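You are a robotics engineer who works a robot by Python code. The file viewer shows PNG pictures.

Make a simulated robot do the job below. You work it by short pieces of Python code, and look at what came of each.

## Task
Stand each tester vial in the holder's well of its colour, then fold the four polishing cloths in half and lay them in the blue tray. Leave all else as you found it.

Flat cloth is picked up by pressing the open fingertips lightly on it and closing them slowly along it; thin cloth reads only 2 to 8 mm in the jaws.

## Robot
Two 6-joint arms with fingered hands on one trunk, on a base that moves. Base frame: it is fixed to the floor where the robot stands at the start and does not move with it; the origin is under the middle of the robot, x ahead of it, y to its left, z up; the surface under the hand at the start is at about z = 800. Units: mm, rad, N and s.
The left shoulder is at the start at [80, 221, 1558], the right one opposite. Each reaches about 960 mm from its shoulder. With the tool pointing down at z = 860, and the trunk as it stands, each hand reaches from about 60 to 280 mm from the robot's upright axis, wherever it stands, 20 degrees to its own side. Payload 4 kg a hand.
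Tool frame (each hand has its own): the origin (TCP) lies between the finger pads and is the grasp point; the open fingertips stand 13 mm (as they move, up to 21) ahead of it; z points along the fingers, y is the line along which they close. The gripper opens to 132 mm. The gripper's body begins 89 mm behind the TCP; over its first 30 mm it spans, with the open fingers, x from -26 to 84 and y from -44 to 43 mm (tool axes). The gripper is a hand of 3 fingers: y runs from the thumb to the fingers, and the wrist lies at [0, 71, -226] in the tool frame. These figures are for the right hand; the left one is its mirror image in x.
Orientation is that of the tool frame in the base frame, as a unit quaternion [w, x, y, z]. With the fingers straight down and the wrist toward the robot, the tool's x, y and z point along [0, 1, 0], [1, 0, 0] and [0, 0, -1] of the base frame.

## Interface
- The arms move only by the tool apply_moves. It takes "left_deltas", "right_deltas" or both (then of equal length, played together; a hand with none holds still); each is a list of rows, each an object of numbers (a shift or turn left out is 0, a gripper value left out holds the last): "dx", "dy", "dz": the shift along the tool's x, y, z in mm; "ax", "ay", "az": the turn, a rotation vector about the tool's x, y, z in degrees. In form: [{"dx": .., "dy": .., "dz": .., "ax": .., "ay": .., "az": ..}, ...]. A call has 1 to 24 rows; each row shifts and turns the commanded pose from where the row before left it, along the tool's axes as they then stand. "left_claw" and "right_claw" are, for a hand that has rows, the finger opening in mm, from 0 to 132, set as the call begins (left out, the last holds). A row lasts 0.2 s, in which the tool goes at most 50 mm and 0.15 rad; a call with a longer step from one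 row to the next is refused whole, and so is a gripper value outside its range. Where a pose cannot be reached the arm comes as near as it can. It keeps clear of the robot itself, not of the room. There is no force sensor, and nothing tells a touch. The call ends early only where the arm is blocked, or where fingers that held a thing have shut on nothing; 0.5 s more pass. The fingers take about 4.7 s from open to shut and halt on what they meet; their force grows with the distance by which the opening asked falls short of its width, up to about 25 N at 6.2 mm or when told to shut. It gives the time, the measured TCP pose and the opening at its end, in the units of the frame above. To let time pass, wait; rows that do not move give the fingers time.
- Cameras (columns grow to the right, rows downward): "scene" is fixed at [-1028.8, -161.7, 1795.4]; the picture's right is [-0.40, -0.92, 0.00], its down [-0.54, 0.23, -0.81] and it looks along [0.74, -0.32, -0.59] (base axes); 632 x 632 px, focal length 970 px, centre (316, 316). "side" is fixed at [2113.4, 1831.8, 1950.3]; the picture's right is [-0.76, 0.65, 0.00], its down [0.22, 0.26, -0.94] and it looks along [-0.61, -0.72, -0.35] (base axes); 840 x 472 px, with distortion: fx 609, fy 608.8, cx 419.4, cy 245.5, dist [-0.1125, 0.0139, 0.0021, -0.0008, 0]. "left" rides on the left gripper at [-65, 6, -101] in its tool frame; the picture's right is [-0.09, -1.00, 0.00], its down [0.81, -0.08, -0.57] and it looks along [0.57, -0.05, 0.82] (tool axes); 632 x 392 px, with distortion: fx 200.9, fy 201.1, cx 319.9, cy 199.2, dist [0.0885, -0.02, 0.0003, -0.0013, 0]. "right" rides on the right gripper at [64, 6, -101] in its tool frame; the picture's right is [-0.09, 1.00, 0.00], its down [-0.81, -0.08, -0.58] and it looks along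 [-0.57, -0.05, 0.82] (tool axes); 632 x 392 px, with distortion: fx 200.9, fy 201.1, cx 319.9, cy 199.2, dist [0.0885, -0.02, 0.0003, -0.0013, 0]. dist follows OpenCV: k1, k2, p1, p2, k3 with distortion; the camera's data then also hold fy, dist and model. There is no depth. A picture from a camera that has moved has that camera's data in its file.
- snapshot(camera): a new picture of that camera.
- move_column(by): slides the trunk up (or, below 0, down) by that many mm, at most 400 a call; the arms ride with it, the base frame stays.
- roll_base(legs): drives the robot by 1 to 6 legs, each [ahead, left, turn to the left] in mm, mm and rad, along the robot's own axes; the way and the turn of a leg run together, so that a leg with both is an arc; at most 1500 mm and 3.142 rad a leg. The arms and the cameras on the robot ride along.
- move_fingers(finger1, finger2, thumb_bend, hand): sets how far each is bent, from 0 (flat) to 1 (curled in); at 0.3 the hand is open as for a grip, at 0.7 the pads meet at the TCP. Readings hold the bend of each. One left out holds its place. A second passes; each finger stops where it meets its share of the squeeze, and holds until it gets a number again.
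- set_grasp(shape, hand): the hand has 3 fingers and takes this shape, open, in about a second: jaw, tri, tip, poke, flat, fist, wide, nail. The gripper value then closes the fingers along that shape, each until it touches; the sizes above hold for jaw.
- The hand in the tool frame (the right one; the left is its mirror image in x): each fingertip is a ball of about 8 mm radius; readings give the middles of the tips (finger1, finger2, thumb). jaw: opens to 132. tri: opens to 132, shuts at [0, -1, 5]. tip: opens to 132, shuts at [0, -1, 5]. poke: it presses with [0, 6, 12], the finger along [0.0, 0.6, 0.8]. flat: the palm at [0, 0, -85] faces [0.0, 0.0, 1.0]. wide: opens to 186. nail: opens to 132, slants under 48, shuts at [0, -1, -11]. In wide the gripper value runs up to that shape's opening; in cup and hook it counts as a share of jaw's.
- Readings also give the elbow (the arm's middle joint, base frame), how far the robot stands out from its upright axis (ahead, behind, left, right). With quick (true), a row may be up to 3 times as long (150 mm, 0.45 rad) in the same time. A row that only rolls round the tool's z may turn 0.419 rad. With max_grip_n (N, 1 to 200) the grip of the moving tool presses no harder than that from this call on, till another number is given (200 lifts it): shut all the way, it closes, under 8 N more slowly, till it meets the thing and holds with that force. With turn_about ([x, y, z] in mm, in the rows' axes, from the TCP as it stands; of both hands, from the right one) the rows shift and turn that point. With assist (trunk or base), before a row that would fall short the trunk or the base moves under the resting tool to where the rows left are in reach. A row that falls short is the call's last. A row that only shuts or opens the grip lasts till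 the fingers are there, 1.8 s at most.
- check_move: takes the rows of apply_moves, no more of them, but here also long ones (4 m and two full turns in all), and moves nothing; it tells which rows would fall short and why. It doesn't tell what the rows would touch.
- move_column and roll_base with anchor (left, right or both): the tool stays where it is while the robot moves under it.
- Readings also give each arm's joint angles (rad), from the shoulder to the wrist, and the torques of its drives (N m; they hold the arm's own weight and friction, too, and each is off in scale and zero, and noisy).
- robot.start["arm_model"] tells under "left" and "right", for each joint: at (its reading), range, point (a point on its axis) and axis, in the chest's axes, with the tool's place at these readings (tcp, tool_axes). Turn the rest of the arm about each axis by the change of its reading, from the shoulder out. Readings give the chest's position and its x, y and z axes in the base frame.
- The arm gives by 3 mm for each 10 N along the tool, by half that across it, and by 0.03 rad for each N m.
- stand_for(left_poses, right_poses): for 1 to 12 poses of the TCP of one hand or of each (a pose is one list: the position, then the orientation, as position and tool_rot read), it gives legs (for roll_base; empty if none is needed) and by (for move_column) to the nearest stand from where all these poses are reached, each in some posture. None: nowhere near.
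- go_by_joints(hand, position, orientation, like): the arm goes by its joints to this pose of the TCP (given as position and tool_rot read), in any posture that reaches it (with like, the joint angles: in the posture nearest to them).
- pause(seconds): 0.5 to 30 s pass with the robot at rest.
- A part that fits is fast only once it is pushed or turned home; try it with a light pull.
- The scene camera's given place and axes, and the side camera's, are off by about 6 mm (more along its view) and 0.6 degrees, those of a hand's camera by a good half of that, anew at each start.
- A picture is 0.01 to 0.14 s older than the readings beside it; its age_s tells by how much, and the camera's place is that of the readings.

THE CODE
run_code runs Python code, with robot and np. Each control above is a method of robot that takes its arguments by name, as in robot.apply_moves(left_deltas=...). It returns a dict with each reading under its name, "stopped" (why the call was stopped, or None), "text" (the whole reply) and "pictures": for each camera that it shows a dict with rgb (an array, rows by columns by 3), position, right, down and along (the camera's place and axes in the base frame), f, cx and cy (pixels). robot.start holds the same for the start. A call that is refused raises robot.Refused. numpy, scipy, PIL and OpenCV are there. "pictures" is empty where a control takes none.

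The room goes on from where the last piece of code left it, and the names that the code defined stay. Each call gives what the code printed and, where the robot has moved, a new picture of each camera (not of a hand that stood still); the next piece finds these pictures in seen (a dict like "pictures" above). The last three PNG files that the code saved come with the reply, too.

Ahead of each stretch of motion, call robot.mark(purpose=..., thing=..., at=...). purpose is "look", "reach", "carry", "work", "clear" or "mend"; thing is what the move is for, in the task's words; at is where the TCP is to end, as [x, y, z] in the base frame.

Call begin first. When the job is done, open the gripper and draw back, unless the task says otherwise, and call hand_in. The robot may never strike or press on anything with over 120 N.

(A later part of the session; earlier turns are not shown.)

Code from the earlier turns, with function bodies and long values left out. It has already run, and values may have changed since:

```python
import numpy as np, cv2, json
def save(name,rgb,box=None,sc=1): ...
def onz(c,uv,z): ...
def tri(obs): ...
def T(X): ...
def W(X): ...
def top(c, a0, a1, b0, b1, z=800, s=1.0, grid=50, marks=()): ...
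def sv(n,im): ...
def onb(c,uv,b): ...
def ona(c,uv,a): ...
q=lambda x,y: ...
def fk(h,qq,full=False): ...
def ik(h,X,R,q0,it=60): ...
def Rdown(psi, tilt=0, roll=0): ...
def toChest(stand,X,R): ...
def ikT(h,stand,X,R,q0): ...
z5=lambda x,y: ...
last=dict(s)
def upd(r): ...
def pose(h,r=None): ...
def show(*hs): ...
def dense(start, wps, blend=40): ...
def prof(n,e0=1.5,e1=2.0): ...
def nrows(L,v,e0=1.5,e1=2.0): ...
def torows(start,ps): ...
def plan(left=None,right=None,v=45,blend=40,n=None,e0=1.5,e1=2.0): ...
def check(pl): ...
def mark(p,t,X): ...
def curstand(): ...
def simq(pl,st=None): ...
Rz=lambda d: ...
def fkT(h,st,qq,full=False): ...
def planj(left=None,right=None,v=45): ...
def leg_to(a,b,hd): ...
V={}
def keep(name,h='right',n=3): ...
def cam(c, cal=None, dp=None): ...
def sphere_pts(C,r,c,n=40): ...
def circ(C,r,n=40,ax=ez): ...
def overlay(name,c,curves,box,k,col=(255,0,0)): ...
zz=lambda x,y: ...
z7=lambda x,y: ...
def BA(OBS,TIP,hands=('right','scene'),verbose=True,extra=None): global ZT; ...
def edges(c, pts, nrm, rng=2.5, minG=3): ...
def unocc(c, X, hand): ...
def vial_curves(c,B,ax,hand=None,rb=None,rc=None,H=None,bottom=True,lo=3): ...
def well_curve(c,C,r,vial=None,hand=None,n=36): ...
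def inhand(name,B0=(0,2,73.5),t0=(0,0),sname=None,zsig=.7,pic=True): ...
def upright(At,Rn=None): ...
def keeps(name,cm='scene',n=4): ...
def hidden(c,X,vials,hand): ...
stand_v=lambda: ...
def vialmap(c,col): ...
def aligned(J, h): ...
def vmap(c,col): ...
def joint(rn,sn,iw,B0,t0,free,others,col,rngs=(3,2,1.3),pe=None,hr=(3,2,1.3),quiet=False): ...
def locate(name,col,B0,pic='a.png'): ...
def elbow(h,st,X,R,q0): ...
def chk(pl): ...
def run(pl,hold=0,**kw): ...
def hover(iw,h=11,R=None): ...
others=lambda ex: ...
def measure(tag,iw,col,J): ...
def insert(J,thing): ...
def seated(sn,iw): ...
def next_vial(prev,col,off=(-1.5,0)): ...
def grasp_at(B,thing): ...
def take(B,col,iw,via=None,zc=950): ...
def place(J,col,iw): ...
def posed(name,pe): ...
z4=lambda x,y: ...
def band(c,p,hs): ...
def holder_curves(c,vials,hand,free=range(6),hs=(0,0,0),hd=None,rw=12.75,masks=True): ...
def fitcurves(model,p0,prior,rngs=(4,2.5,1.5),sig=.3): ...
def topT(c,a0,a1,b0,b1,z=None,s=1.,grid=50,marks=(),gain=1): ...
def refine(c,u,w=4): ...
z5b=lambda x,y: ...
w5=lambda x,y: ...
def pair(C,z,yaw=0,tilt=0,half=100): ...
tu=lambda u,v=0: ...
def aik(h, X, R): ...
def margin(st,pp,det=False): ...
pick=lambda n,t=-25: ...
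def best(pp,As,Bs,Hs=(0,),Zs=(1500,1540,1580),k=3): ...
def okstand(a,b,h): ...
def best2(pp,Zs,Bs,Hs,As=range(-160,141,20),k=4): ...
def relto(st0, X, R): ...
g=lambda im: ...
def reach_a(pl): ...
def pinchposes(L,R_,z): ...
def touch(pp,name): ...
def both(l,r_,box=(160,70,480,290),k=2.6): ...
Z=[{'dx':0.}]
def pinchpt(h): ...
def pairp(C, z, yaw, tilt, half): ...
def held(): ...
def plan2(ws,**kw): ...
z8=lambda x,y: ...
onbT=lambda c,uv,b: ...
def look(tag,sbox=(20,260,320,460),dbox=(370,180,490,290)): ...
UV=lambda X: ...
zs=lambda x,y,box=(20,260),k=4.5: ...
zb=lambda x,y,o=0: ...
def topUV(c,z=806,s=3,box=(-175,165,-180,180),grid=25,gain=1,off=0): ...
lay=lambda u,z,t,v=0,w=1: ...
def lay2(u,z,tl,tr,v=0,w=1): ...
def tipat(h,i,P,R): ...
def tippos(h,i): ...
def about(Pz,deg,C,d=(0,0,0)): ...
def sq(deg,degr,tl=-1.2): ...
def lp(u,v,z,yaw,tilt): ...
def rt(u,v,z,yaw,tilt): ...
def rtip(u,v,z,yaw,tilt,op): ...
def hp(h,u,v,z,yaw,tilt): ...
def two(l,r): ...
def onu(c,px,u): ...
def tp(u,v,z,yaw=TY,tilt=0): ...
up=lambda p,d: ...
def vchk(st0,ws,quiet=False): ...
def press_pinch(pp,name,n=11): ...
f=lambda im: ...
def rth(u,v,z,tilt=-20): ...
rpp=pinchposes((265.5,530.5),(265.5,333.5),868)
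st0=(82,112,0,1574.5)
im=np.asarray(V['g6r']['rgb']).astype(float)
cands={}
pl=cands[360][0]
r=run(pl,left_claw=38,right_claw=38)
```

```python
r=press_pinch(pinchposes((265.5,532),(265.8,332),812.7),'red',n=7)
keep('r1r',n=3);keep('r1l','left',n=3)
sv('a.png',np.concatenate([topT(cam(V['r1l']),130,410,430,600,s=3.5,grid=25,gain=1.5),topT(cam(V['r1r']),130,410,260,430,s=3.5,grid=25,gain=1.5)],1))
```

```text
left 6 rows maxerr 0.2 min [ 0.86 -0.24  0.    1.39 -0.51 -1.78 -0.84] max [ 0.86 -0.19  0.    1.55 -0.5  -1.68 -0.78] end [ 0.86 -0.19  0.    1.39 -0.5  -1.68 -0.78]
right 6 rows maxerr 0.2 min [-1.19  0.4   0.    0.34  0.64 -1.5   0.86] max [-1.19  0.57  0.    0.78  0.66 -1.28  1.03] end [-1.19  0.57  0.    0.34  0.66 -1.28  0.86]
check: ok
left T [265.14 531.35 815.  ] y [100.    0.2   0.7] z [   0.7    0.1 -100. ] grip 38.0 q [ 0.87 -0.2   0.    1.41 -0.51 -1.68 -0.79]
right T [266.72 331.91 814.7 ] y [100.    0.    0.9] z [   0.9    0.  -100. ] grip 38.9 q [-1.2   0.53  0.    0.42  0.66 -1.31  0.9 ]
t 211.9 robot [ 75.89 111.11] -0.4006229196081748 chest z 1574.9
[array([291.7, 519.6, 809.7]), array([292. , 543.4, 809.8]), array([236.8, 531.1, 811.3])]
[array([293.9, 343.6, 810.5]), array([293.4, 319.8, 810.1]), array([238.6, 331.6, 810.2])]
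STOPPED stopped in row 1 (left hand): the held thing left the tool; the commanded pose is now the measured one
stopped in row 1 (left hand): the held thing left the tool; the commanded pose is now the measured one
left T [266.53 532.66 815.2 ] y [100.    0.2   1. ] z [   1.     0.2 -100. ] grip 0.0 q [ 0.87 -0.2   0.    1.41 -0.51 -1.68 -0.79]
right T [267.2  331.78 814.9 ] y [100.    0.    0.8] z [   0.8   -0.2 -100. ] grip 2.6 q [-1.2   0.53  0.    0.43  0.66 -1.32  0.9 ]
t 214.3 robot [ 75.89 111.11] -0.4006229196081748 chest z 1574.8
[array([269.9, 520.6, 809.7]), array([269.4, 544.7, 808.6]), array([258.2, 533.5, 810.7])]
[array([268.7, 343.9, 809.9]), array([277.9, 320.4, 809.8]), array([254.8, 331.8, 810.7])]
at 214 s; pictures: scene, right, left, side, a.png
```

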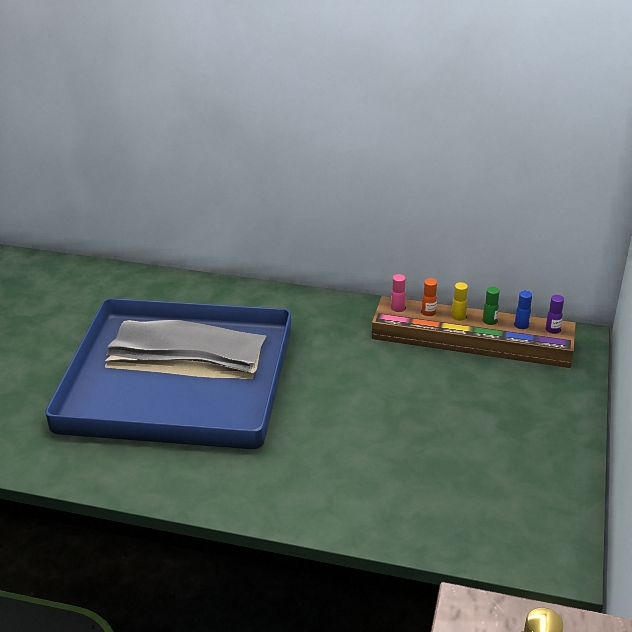

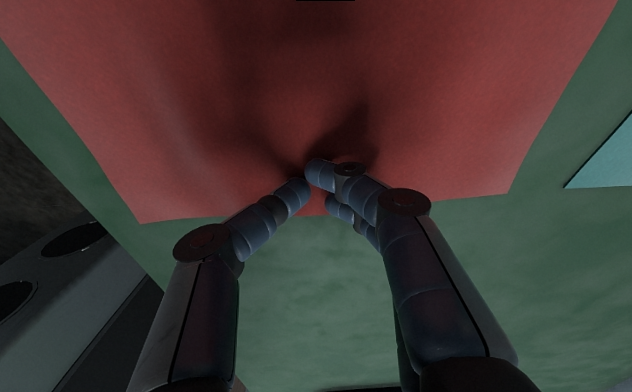

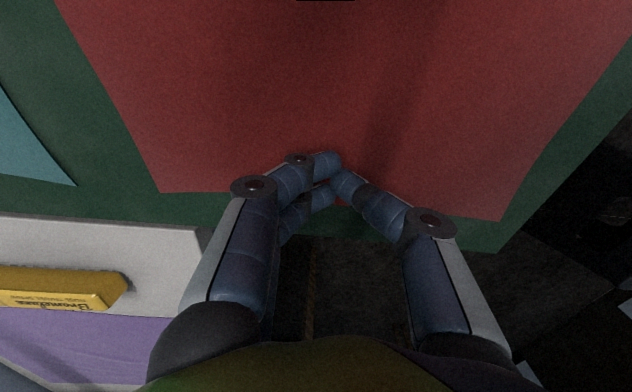

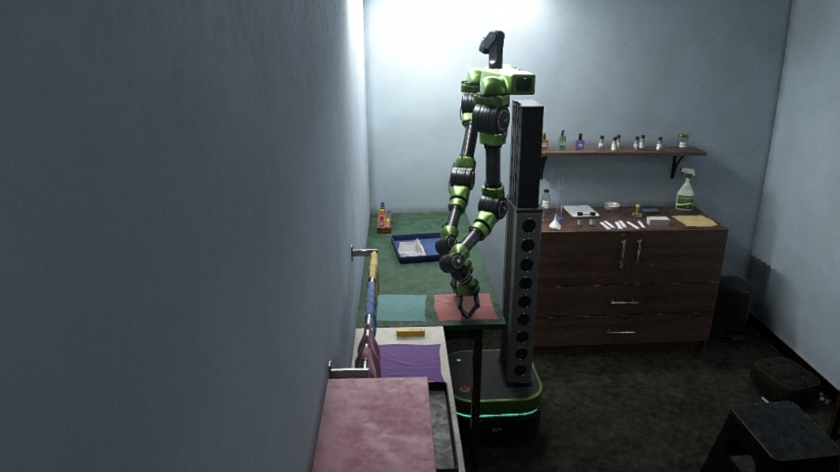

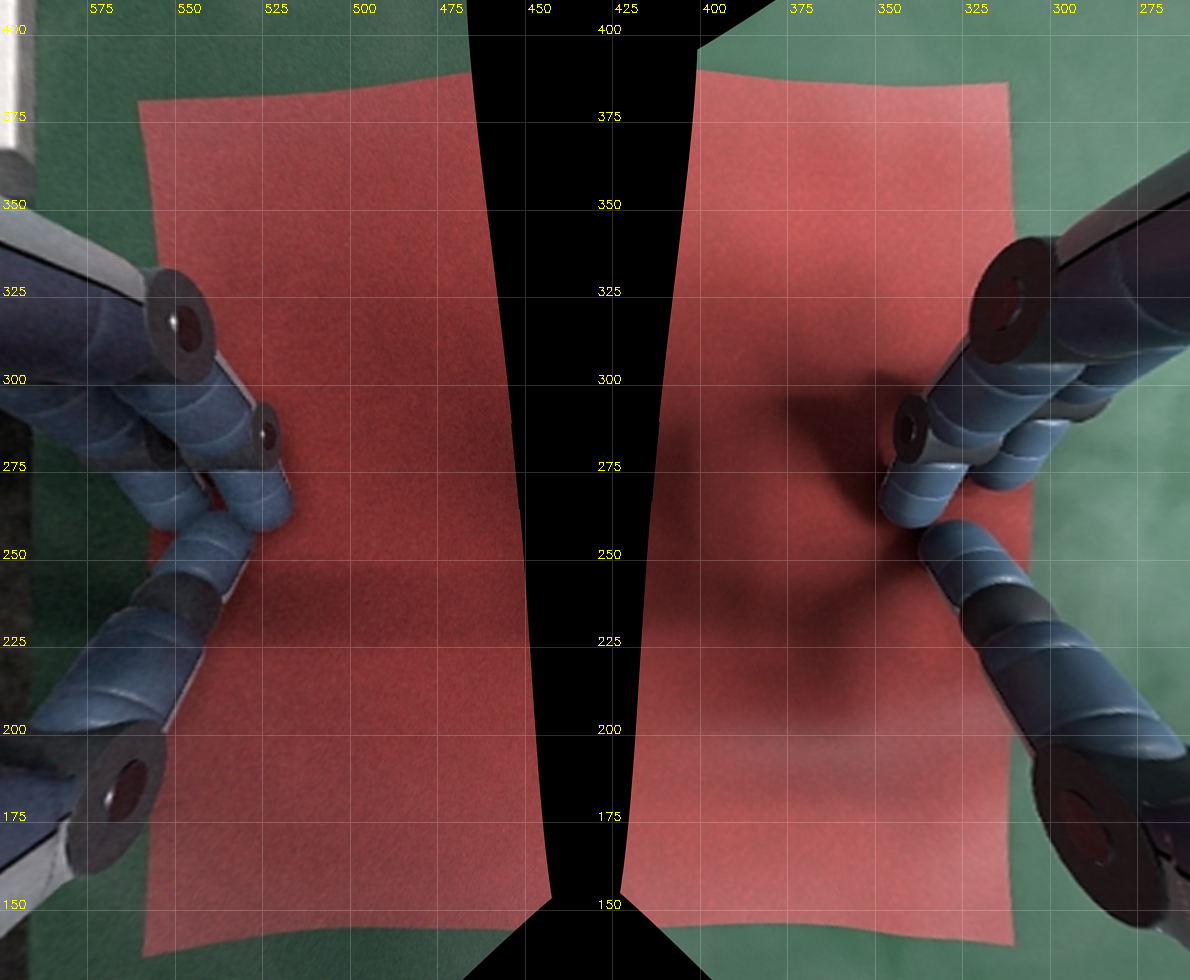

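```python
pp=pinchposes((265,532),(266,332),812.3)
pl={h:[(np.r_[pp[h][0][:2],z],pp[h][1]) for z in[820,824,825,825.2,825.4,825.2,825,824,821,817,813.5,812.3]] for h in pp}
mark('mend','red polishing cloth',pp['right'][0])
if chk(pl):
    r=run(pl,left_claw=60,right_claw=60);show()
    for h in pp:print([tippos(h,i).round(1) for i in range(3)])
    keep('r2r',n=2);keep('r2l','left',n=2)
    sv('b.png',np.concatenate([topT(cam(V['r2l']),120,410,430,600,s=3.5,grid=25,gain=1.5),topT(cam(V['r2r']),120,410,260,430,s=3.5,grid=25,gain=1.5)],1))
    rows=[{'dy':-3.}]*10+[{'dy':-.3}]*2
    r=upd(robot.apply_moves(left_deltas=rows,right_deltas=rows,left_claw=0,right_claw=0,max_grip_n=20));print(r['stopped']);show()
    for h in pp:print([tippos(h,i).round(1) for i in range(3)])
    keep('r3r',n=3);keep('r3l','left',n=3)
    sv('a.png',np.concatenate([topT(cam(V['r3l']),110,390,430,600,s=3.5,grid=25,gain=1.5),topT(cam(V['r3r']),110,390,260,430,s=3.5,grid=25,gain=1.5)],1))
```

```text
check: ok
left T [263.76 531.67 814.3 ] y [100.    0.3   1.2] z [   1.2    0.1 -100. ] grip 59.7 q [ 0.88 -0.21  0.    1.41 -0.51 -1.67 -0.8 ]
right T [265.82 331.6  813.8 ] y [100.    0.    0.9] z [   0.9   -0.4 -100. ] grip 60.7 q [-1.2   0.55  0.    0.38  0.66 -1.3   0.89]
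t 217.5 robot [ 75.89 111.11] -0.4006229196081748 chest z 1574.9
[array([301.9, 519.3, 809.6]), array([301.7, 544.5, 809. ]), array([224.5, 531.9, 809.8])]
[array([304.5, 344.3, 809.1]), array([303.7, 319.3, 809.6]), array([226.1, 331.7, 809.7])]
None
left T [231.36 531.63 814.8 ] y [100.    0.5   0.9] z [   0.9    0.  -100. ] grip 38.3 q [ 0.97 -0.25  0.    1.45 -0.55 -1.63 -0.87]
right T [232.41 332.05 814.  ] y [100.    0.2   0.4] z [   0.4   -0.2 -100. ] grip 44.6 q [-1.26  0.46  0.    0.55  0.68 -1.32  0.98]
t 220.5 robot [ 75.69 111.21] -0.4006229196081748 chest z 1574.7
[array([281.3, 520. , 810.5]), array([280.1, 543.2, 809.7]), array([223.1, 531.4, 810.1])]
[array([283.6, 344. , 808.9]), array([288.2, 320.2, 808.3]), array([223.9, 332.2, 810.6])]
at 221 s; pictures: scene, right, left, side, b.png, a.png
```

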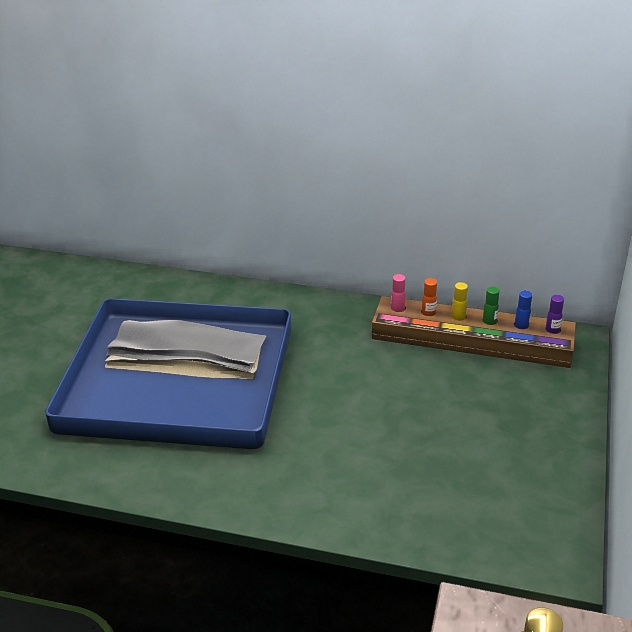

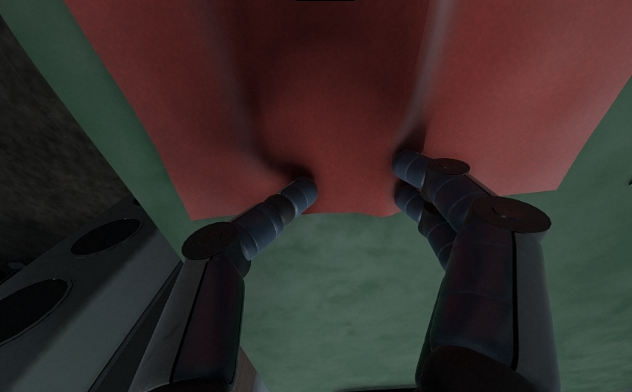

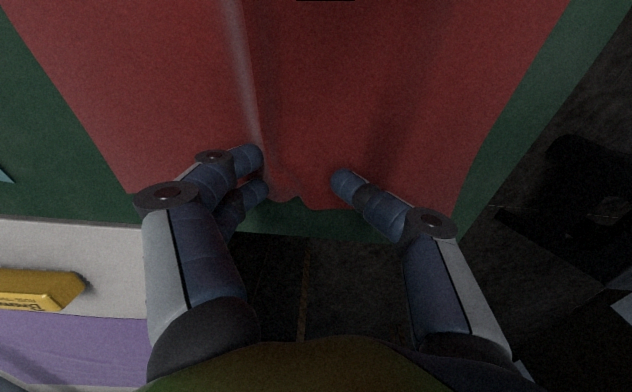

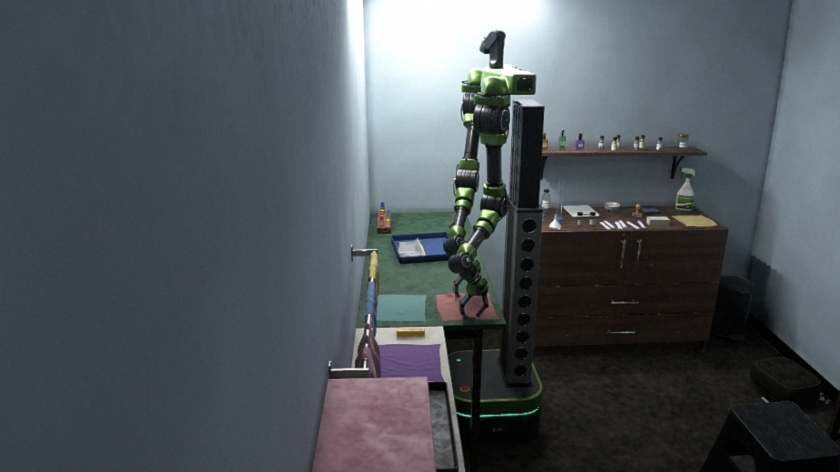

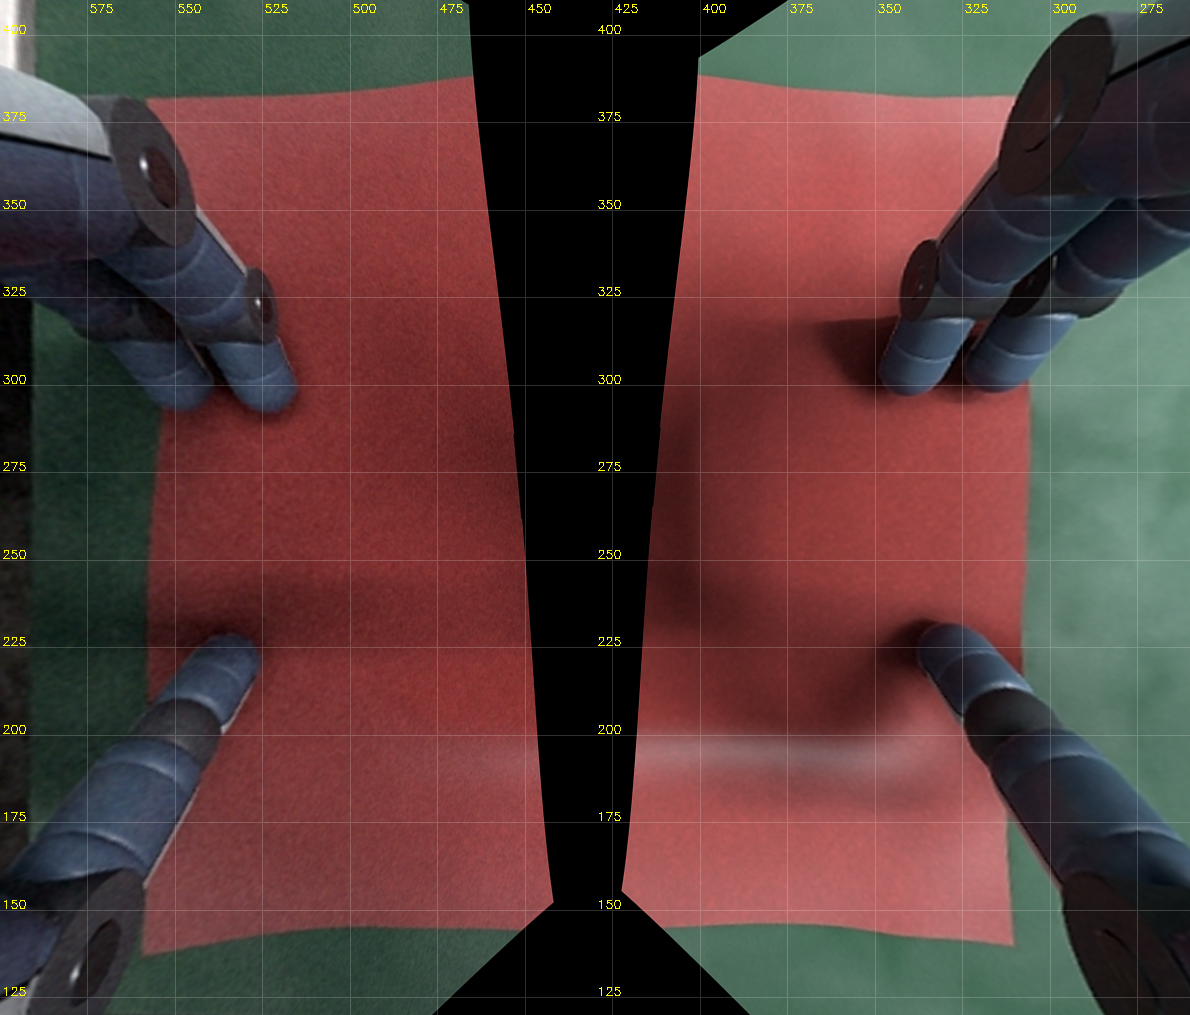

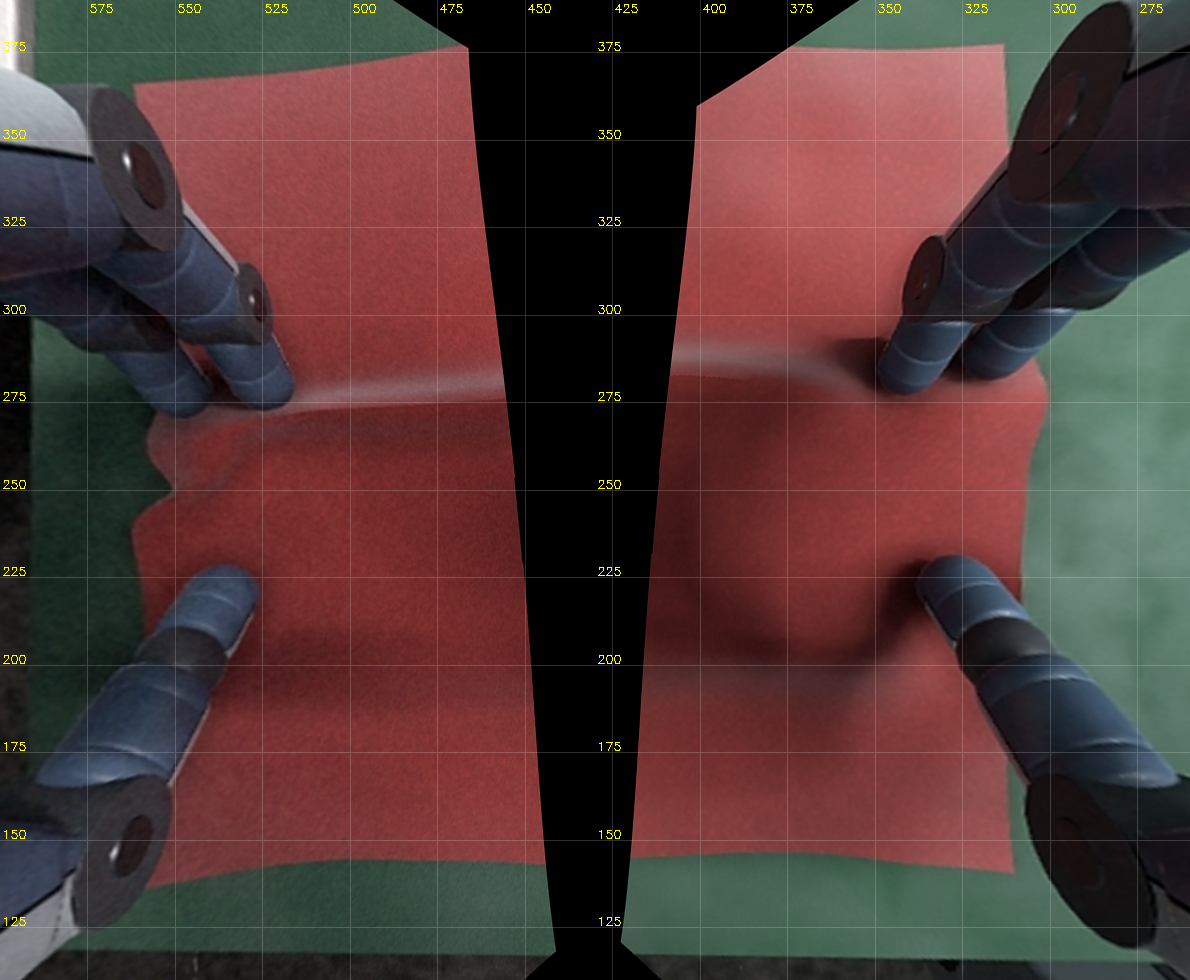

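```python
rows=[{'dy':3.,'dz':-.15}]*4+Z*7
r=upd(robot.apply_moves(left_deltas=rows,right_deltas=rows,left_claw=0,right_claw=0,max_grip_n=20));print(r['stopped']);show()
for h in pp:print([tippos(h,i).round(1) for i in range(3)],last[h+'_fingertips'])
keep('r4r',n=3);keep('r4l','left',n=3)
sv('a.png',np.concatenate([topT(cam(V['r4l']),110,390,430,600,s=3.5,grid=25,gain=1.5),topT(cam(V['r4r']),110,390,260,430,s=3.5,grid=25,gain=1.5)],1))
```

```text
None
left T [247.29 531.83 813.3 ] y [100.    0.3   1.4] z [   1.4   -0.3 -100. ] grip 5.9 q [ 0.93 -0.23  0.    1.43 -0.53 -1.64 -0.84]
right T [249.44 333.46 812.6 ] y [100.   -0.1   1.8] z [   1.8    0.  -100. ] grip 13.9 q [-1.24  0.49  0.    0.5   0.66 -1.31  0.95]
t 223.0 robot [ 75.89 111.11] -0.4006229196081748 chest z 1574.6
[array([265.7, 519.4, 809.2]), array([265.5, 544.5, 811.2]), array([253. , 532.4, 813.4])] [[-12.5, 18.3, 4.4], [12.6, 18.2, 2.3], [0.6, 5.7, 0.0]]
[array([274. , 345.7, 809.7]), array([277.3, 321.6, 809.8]), array([264.9, 333.9, 818.4])] [[12.3, 24.5, 3.3], [-11.8, 27.8, 3.3], [0.5, 15.6, -5.5]]
at 223 s; pictures: scene, right, left, side, a.png
```

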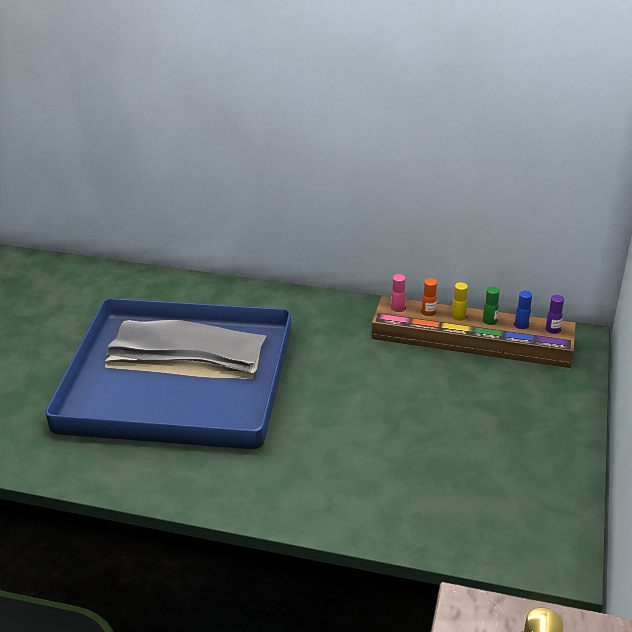

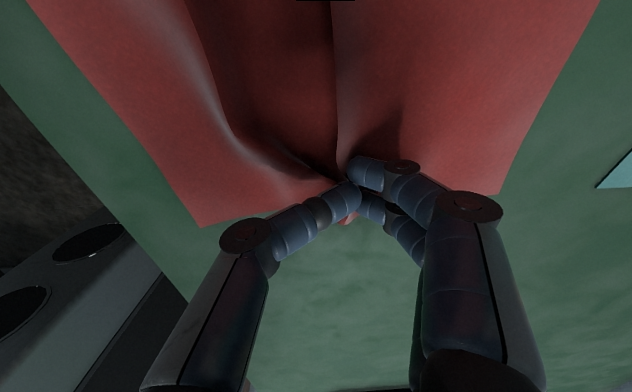

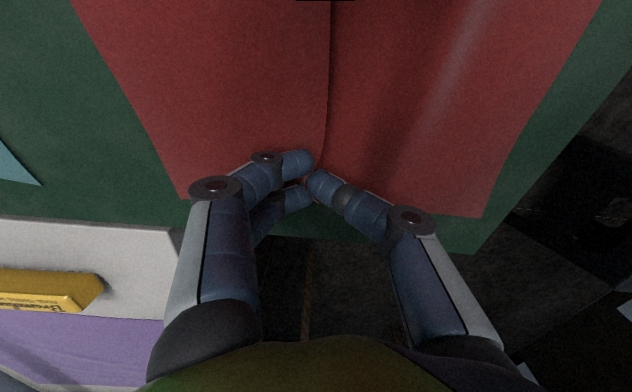

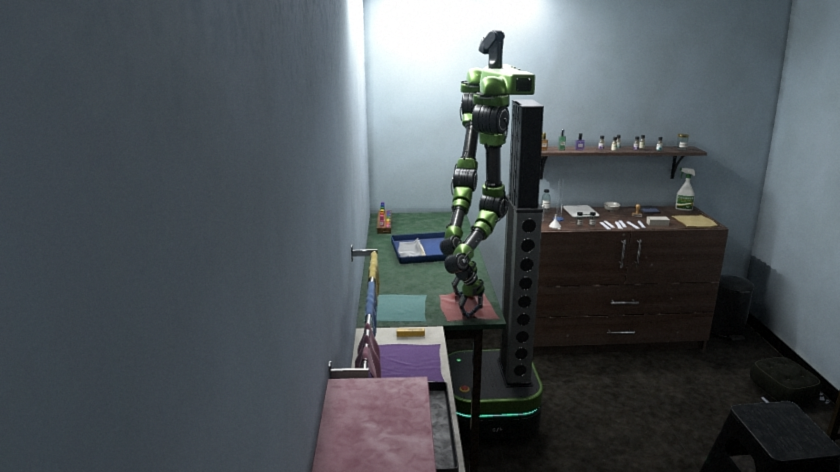

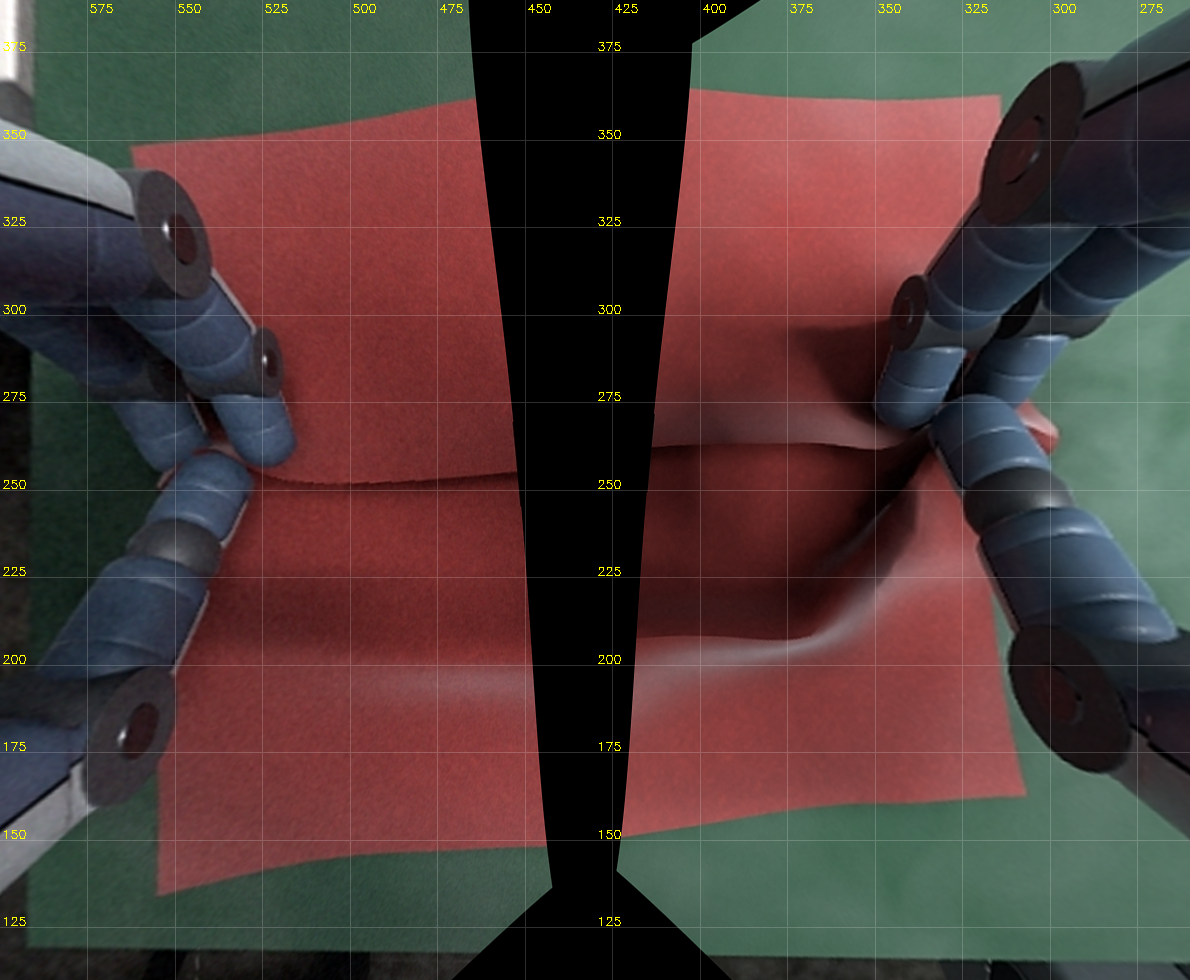

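```python
tg={'left':(247.5,532.),'right':(260.,333.)}
pl={}
for h in tg:
    X=pose(h)[0]
    pl[h]=[(np.r_[X[:2]*(1-s)+s*np.array(tg[h]),z],Rdown(0,-1.5)) for s,z in zip([0,.3,.7,1,1,1,1,1],[817,820,820.5,820.3,820,817,813.5,812.5])]
mark('mend','red polishing cloth',pl['right'][-1][0])
if chk(pl):
    r=run(pl,left_claw=20,right_claw=15);show()
    for h in pp:print([tippos(h,i).round(1) for i in range(3)])
    keep('r5r',n=3);keep('r5l','left',n=3)
    sv('a.png',np.concatenate([topT(cam(V['r5l']),110,390,430,600,s=3.5,grid=25,gain=1.5),topT(cam(V['r5r']),110,390,260,430,s=3.5,grid=25,gain=1.5)],1))
```

```text
check: ok
left T [244.06 531.63 814.9 ] y [100.    0.3   1.6] z [   1.6    0.1 -100. ] grip 20.5 q [ 0.94 -0.24  0.    1.44 -0.53 -1.64 -0.84]
right T [256.56 331.72 814.9 ] y [100.    0.9   1.3] z [   1.3   -0.2 -100. ] grip 15.5 q [-1.22  0.51  0.    0.46  0.66 -1.32  0.92]
t 225.1 robot [ 75.81 111.05] -0.4006229196081748 chest z 1574.9
[array([262.5, 519.6, 810.6]), array([262.1, 544. , 810.3]), array([224.9, 532.4, 811. ])]
[array([272.5, 343.9, 809. ]), array([272.7, 319.5, 810. ]), array([240.7, 331.8, 811.2])]
at 225 s; pictures: scene, right, left, side, a.png
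```

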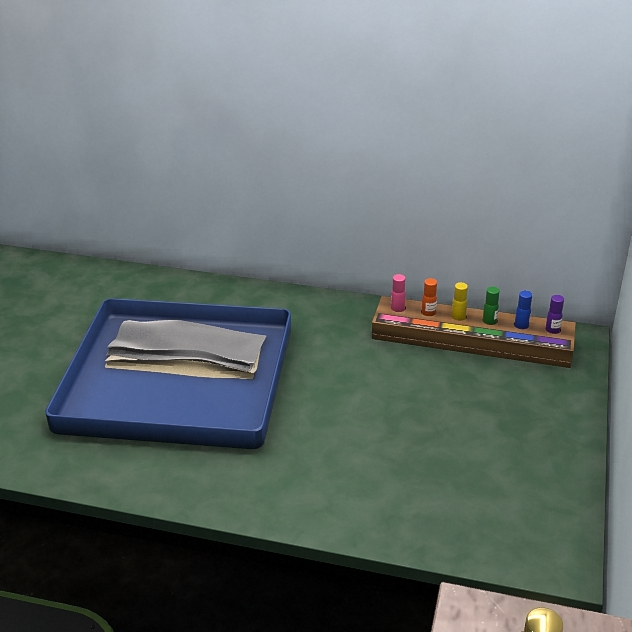

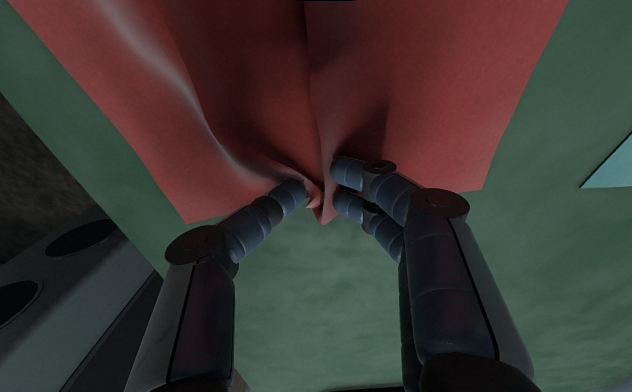

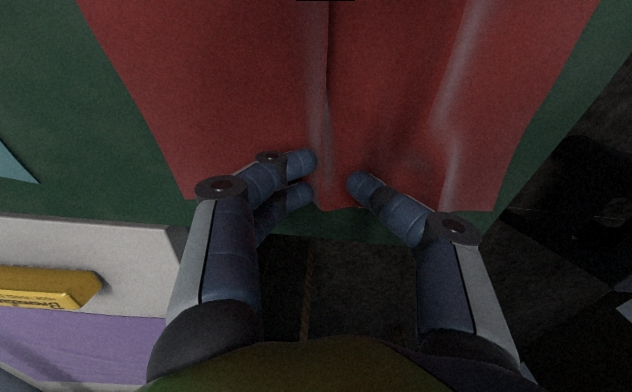

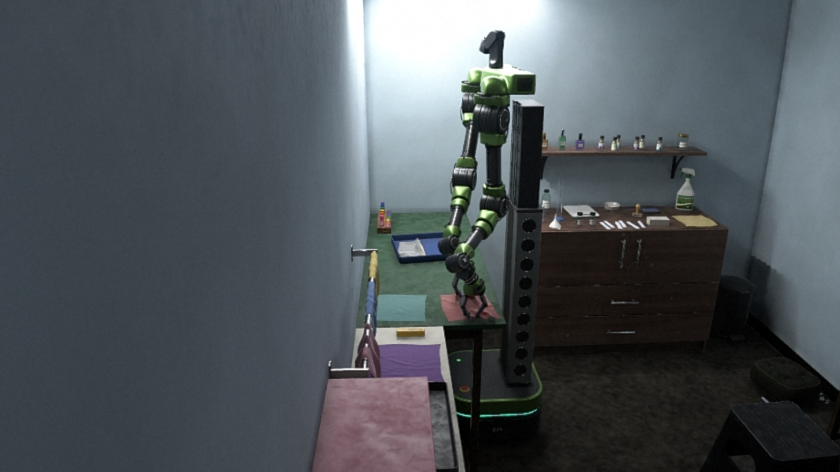

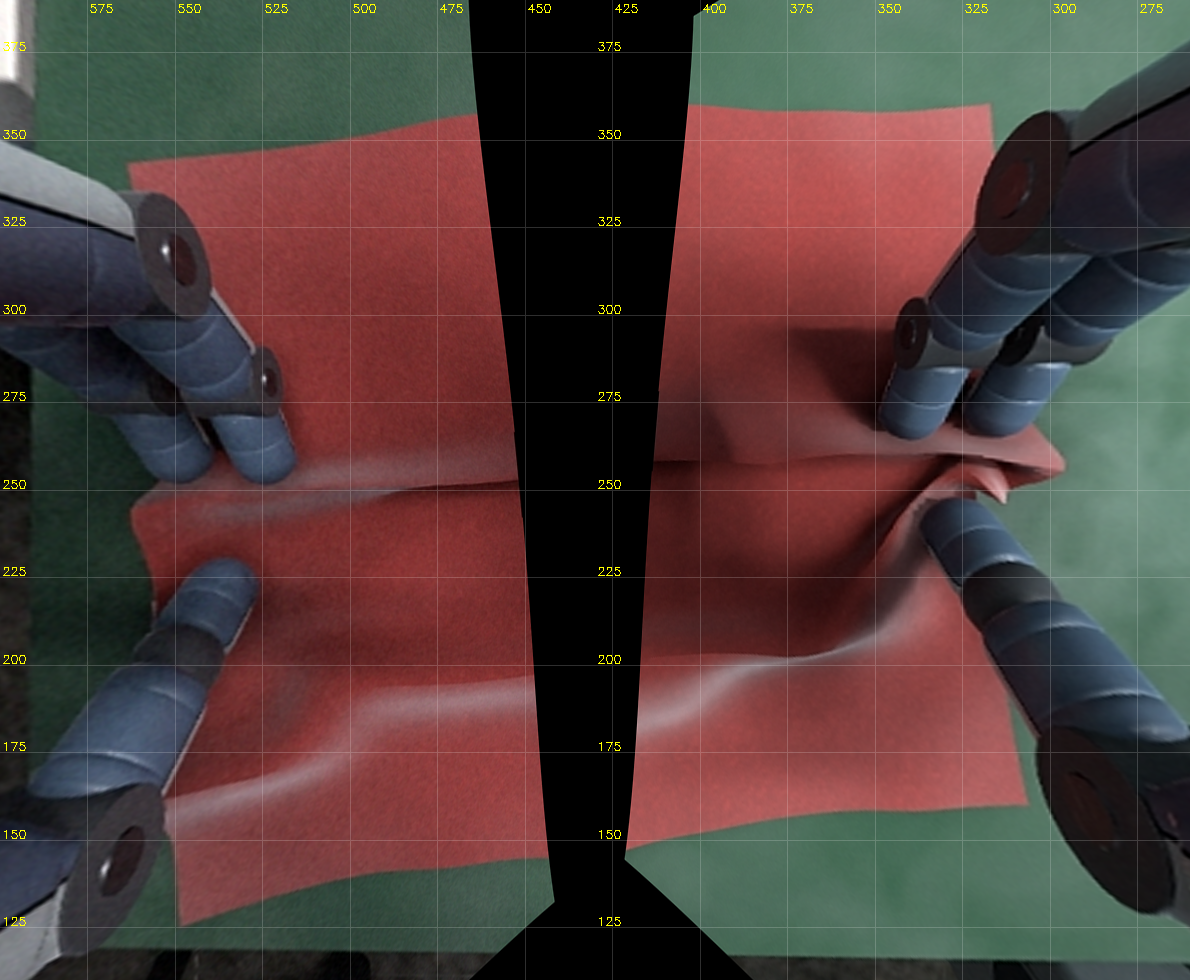

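```python
r=upd(robot.apply_moves(left_deltas=Z*5,right_deltas=Z*5,left_claw=0,right_claw=0,max_grip_n=20));print(r['stopped']);show()
for h in pp:print([tippos(h,i).round(1) for i in range(3)],last[h+'_fingertips'])
keep('r6r',n=3);keep('r6l','left',n=3)
sv('a.png',np.concatenate([topT(cam(V['r6l']),110,390,430,600,s=3.5,grid=25,gain=1.5),topT(cam(V['r6r']),110,390,260,430,s=3.5,grid=25,gain=1.5)],1))
```

```text
None
left T [245.92 531.66 812.7 ] y [100.    0.5   2.2] z [   2.2   -0.4 -100. ] grip 6.9 q [ 0.94 -0.24  0.    1.43 -0.53 -1.63 -0.85]
right T [258.79 332.41 812.6 ] y [100.    0.7   2. ] z [   2.    -0.1 -100. ] grip 9.9 q [-1.22  0.51  0.    0.46  0.65 -1.31  0.92]
t 227.5 robot [ 75.89 111.11] -0.4006229196081748 chest z 1574.6
[array([245.7, 520.1, 809.6]), array([248.2, 543.3, 810.4]), array([234.5, 532. , 811.8])] [[-11.5, -0.3, 3.1], [11.6, 2.3, 2.3], [0.4, -11.4, 0.6]]
[array([265.1, 344.3, 810.1]), array([266. , 320.7, 809. ]), array([249.9, 333.3, 810.4])] [[11.8, 6.3, 2.6], [-11.8, 7.1, 3.8], [0.9, -8.9, 2.0]]
at 228 s; pictures: scene, right, left, side, a.png
```

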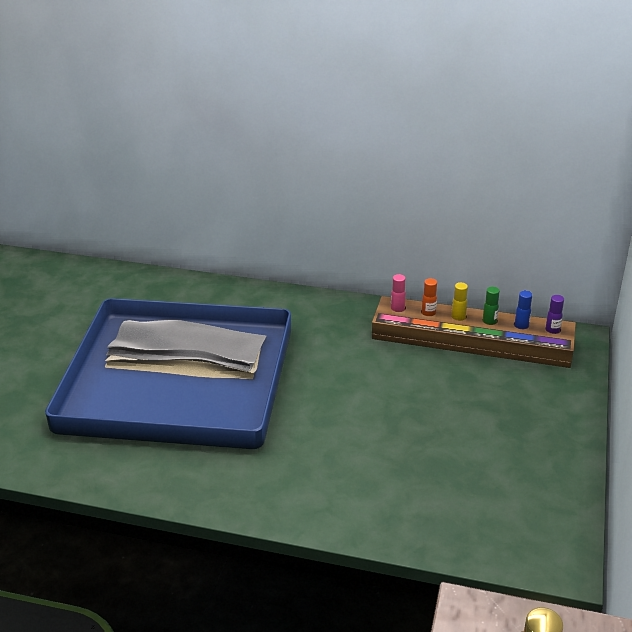

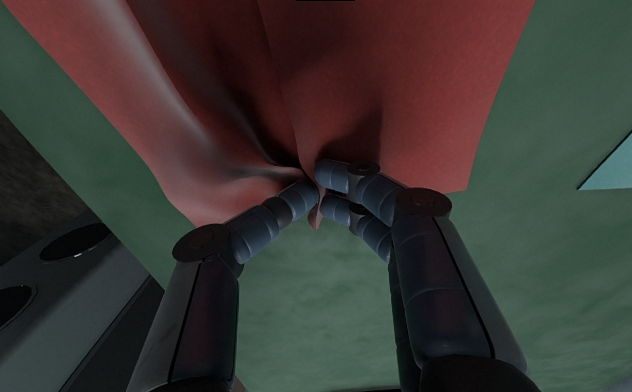

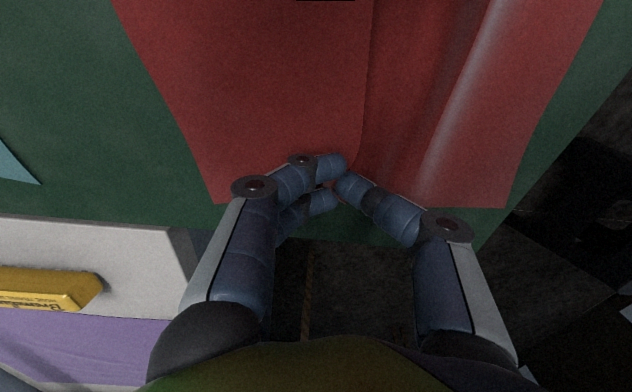

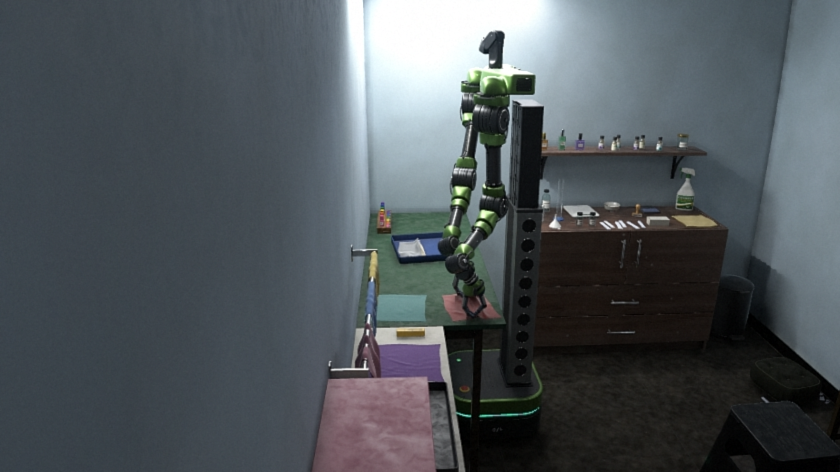

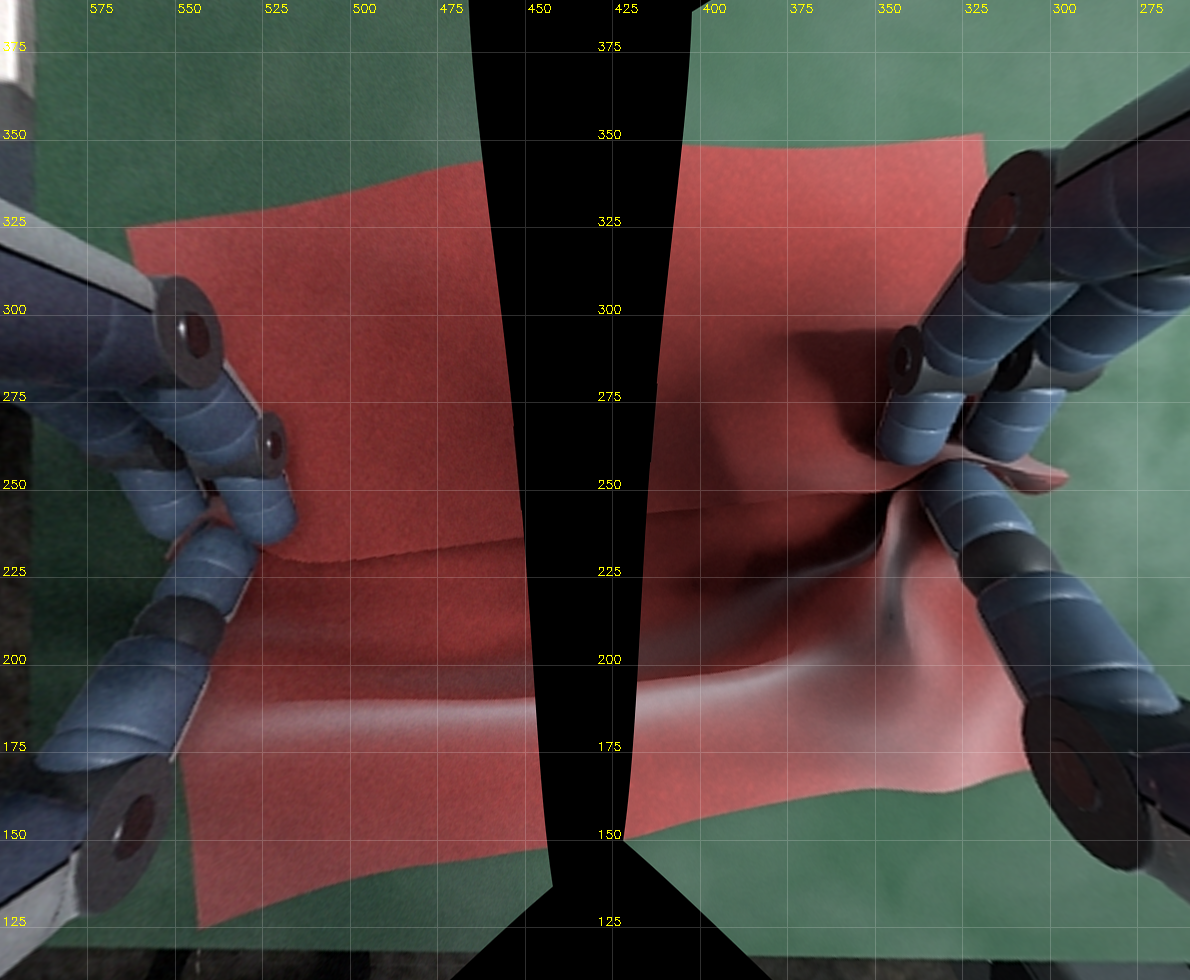

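```python
X=pose('left')[0]
pl={'left':[(np.r_[X[:2]*(1-s)+s*np.array([236,532.]),z],Rdown(0,-1.5)) for s,z in zip([0,0,.2,.6,1,1,1],[815,819,828,838,842,842.3,842])]}
mark('mend','red polishing cloth',pl['left'][-1][0])
if chk(pl):
    r=run(pl,left_claw=30);show()
    print([tippos('left',i).round(1) for i in range(3)])
    keep('r7r',n=3);keep('r7l','left',n=3)
    sv('a.png',np.concatenate([topT(cam(V['r7l']),110,390,430,600,s=3.5,grid=25,gain=1.5),topT(cam(V['r7r']),110,390,260,430,s=3.5,grid=25,gain=1.5)],1))
    keeps('dr7','side',n=8);save('c.png',V['dr7']['rgb'],(430,280,510,330),12)
```

```text
check: ok
left T [235.43 532.22 840.5 ] y [100.   -0.4   1.9] z [   1.9    0.6 -100. ] grip 30.4 q [ 0.97 -0.29  0.    1.56 -0.55 -1.68 -0.91]
right T [258.79 332.41 812.6 ] y [100.    0.7   2. ] z [   2.    -0.1 -100. ] grip 9.9 q [-1.22  0.51  0.    0.46  0.65 -1.31  0.92]
t 229.0 robot [ 75.83 111.19] -0.4006229196081748 chest z 1574.6
[array([258.5, 520.8, 835.7]), array([258.6, 544.3, 836.2]), array([210.6, 531.7, 836.5])]
at 229 s; pictures: scene, left, side, a.png, c.png
```

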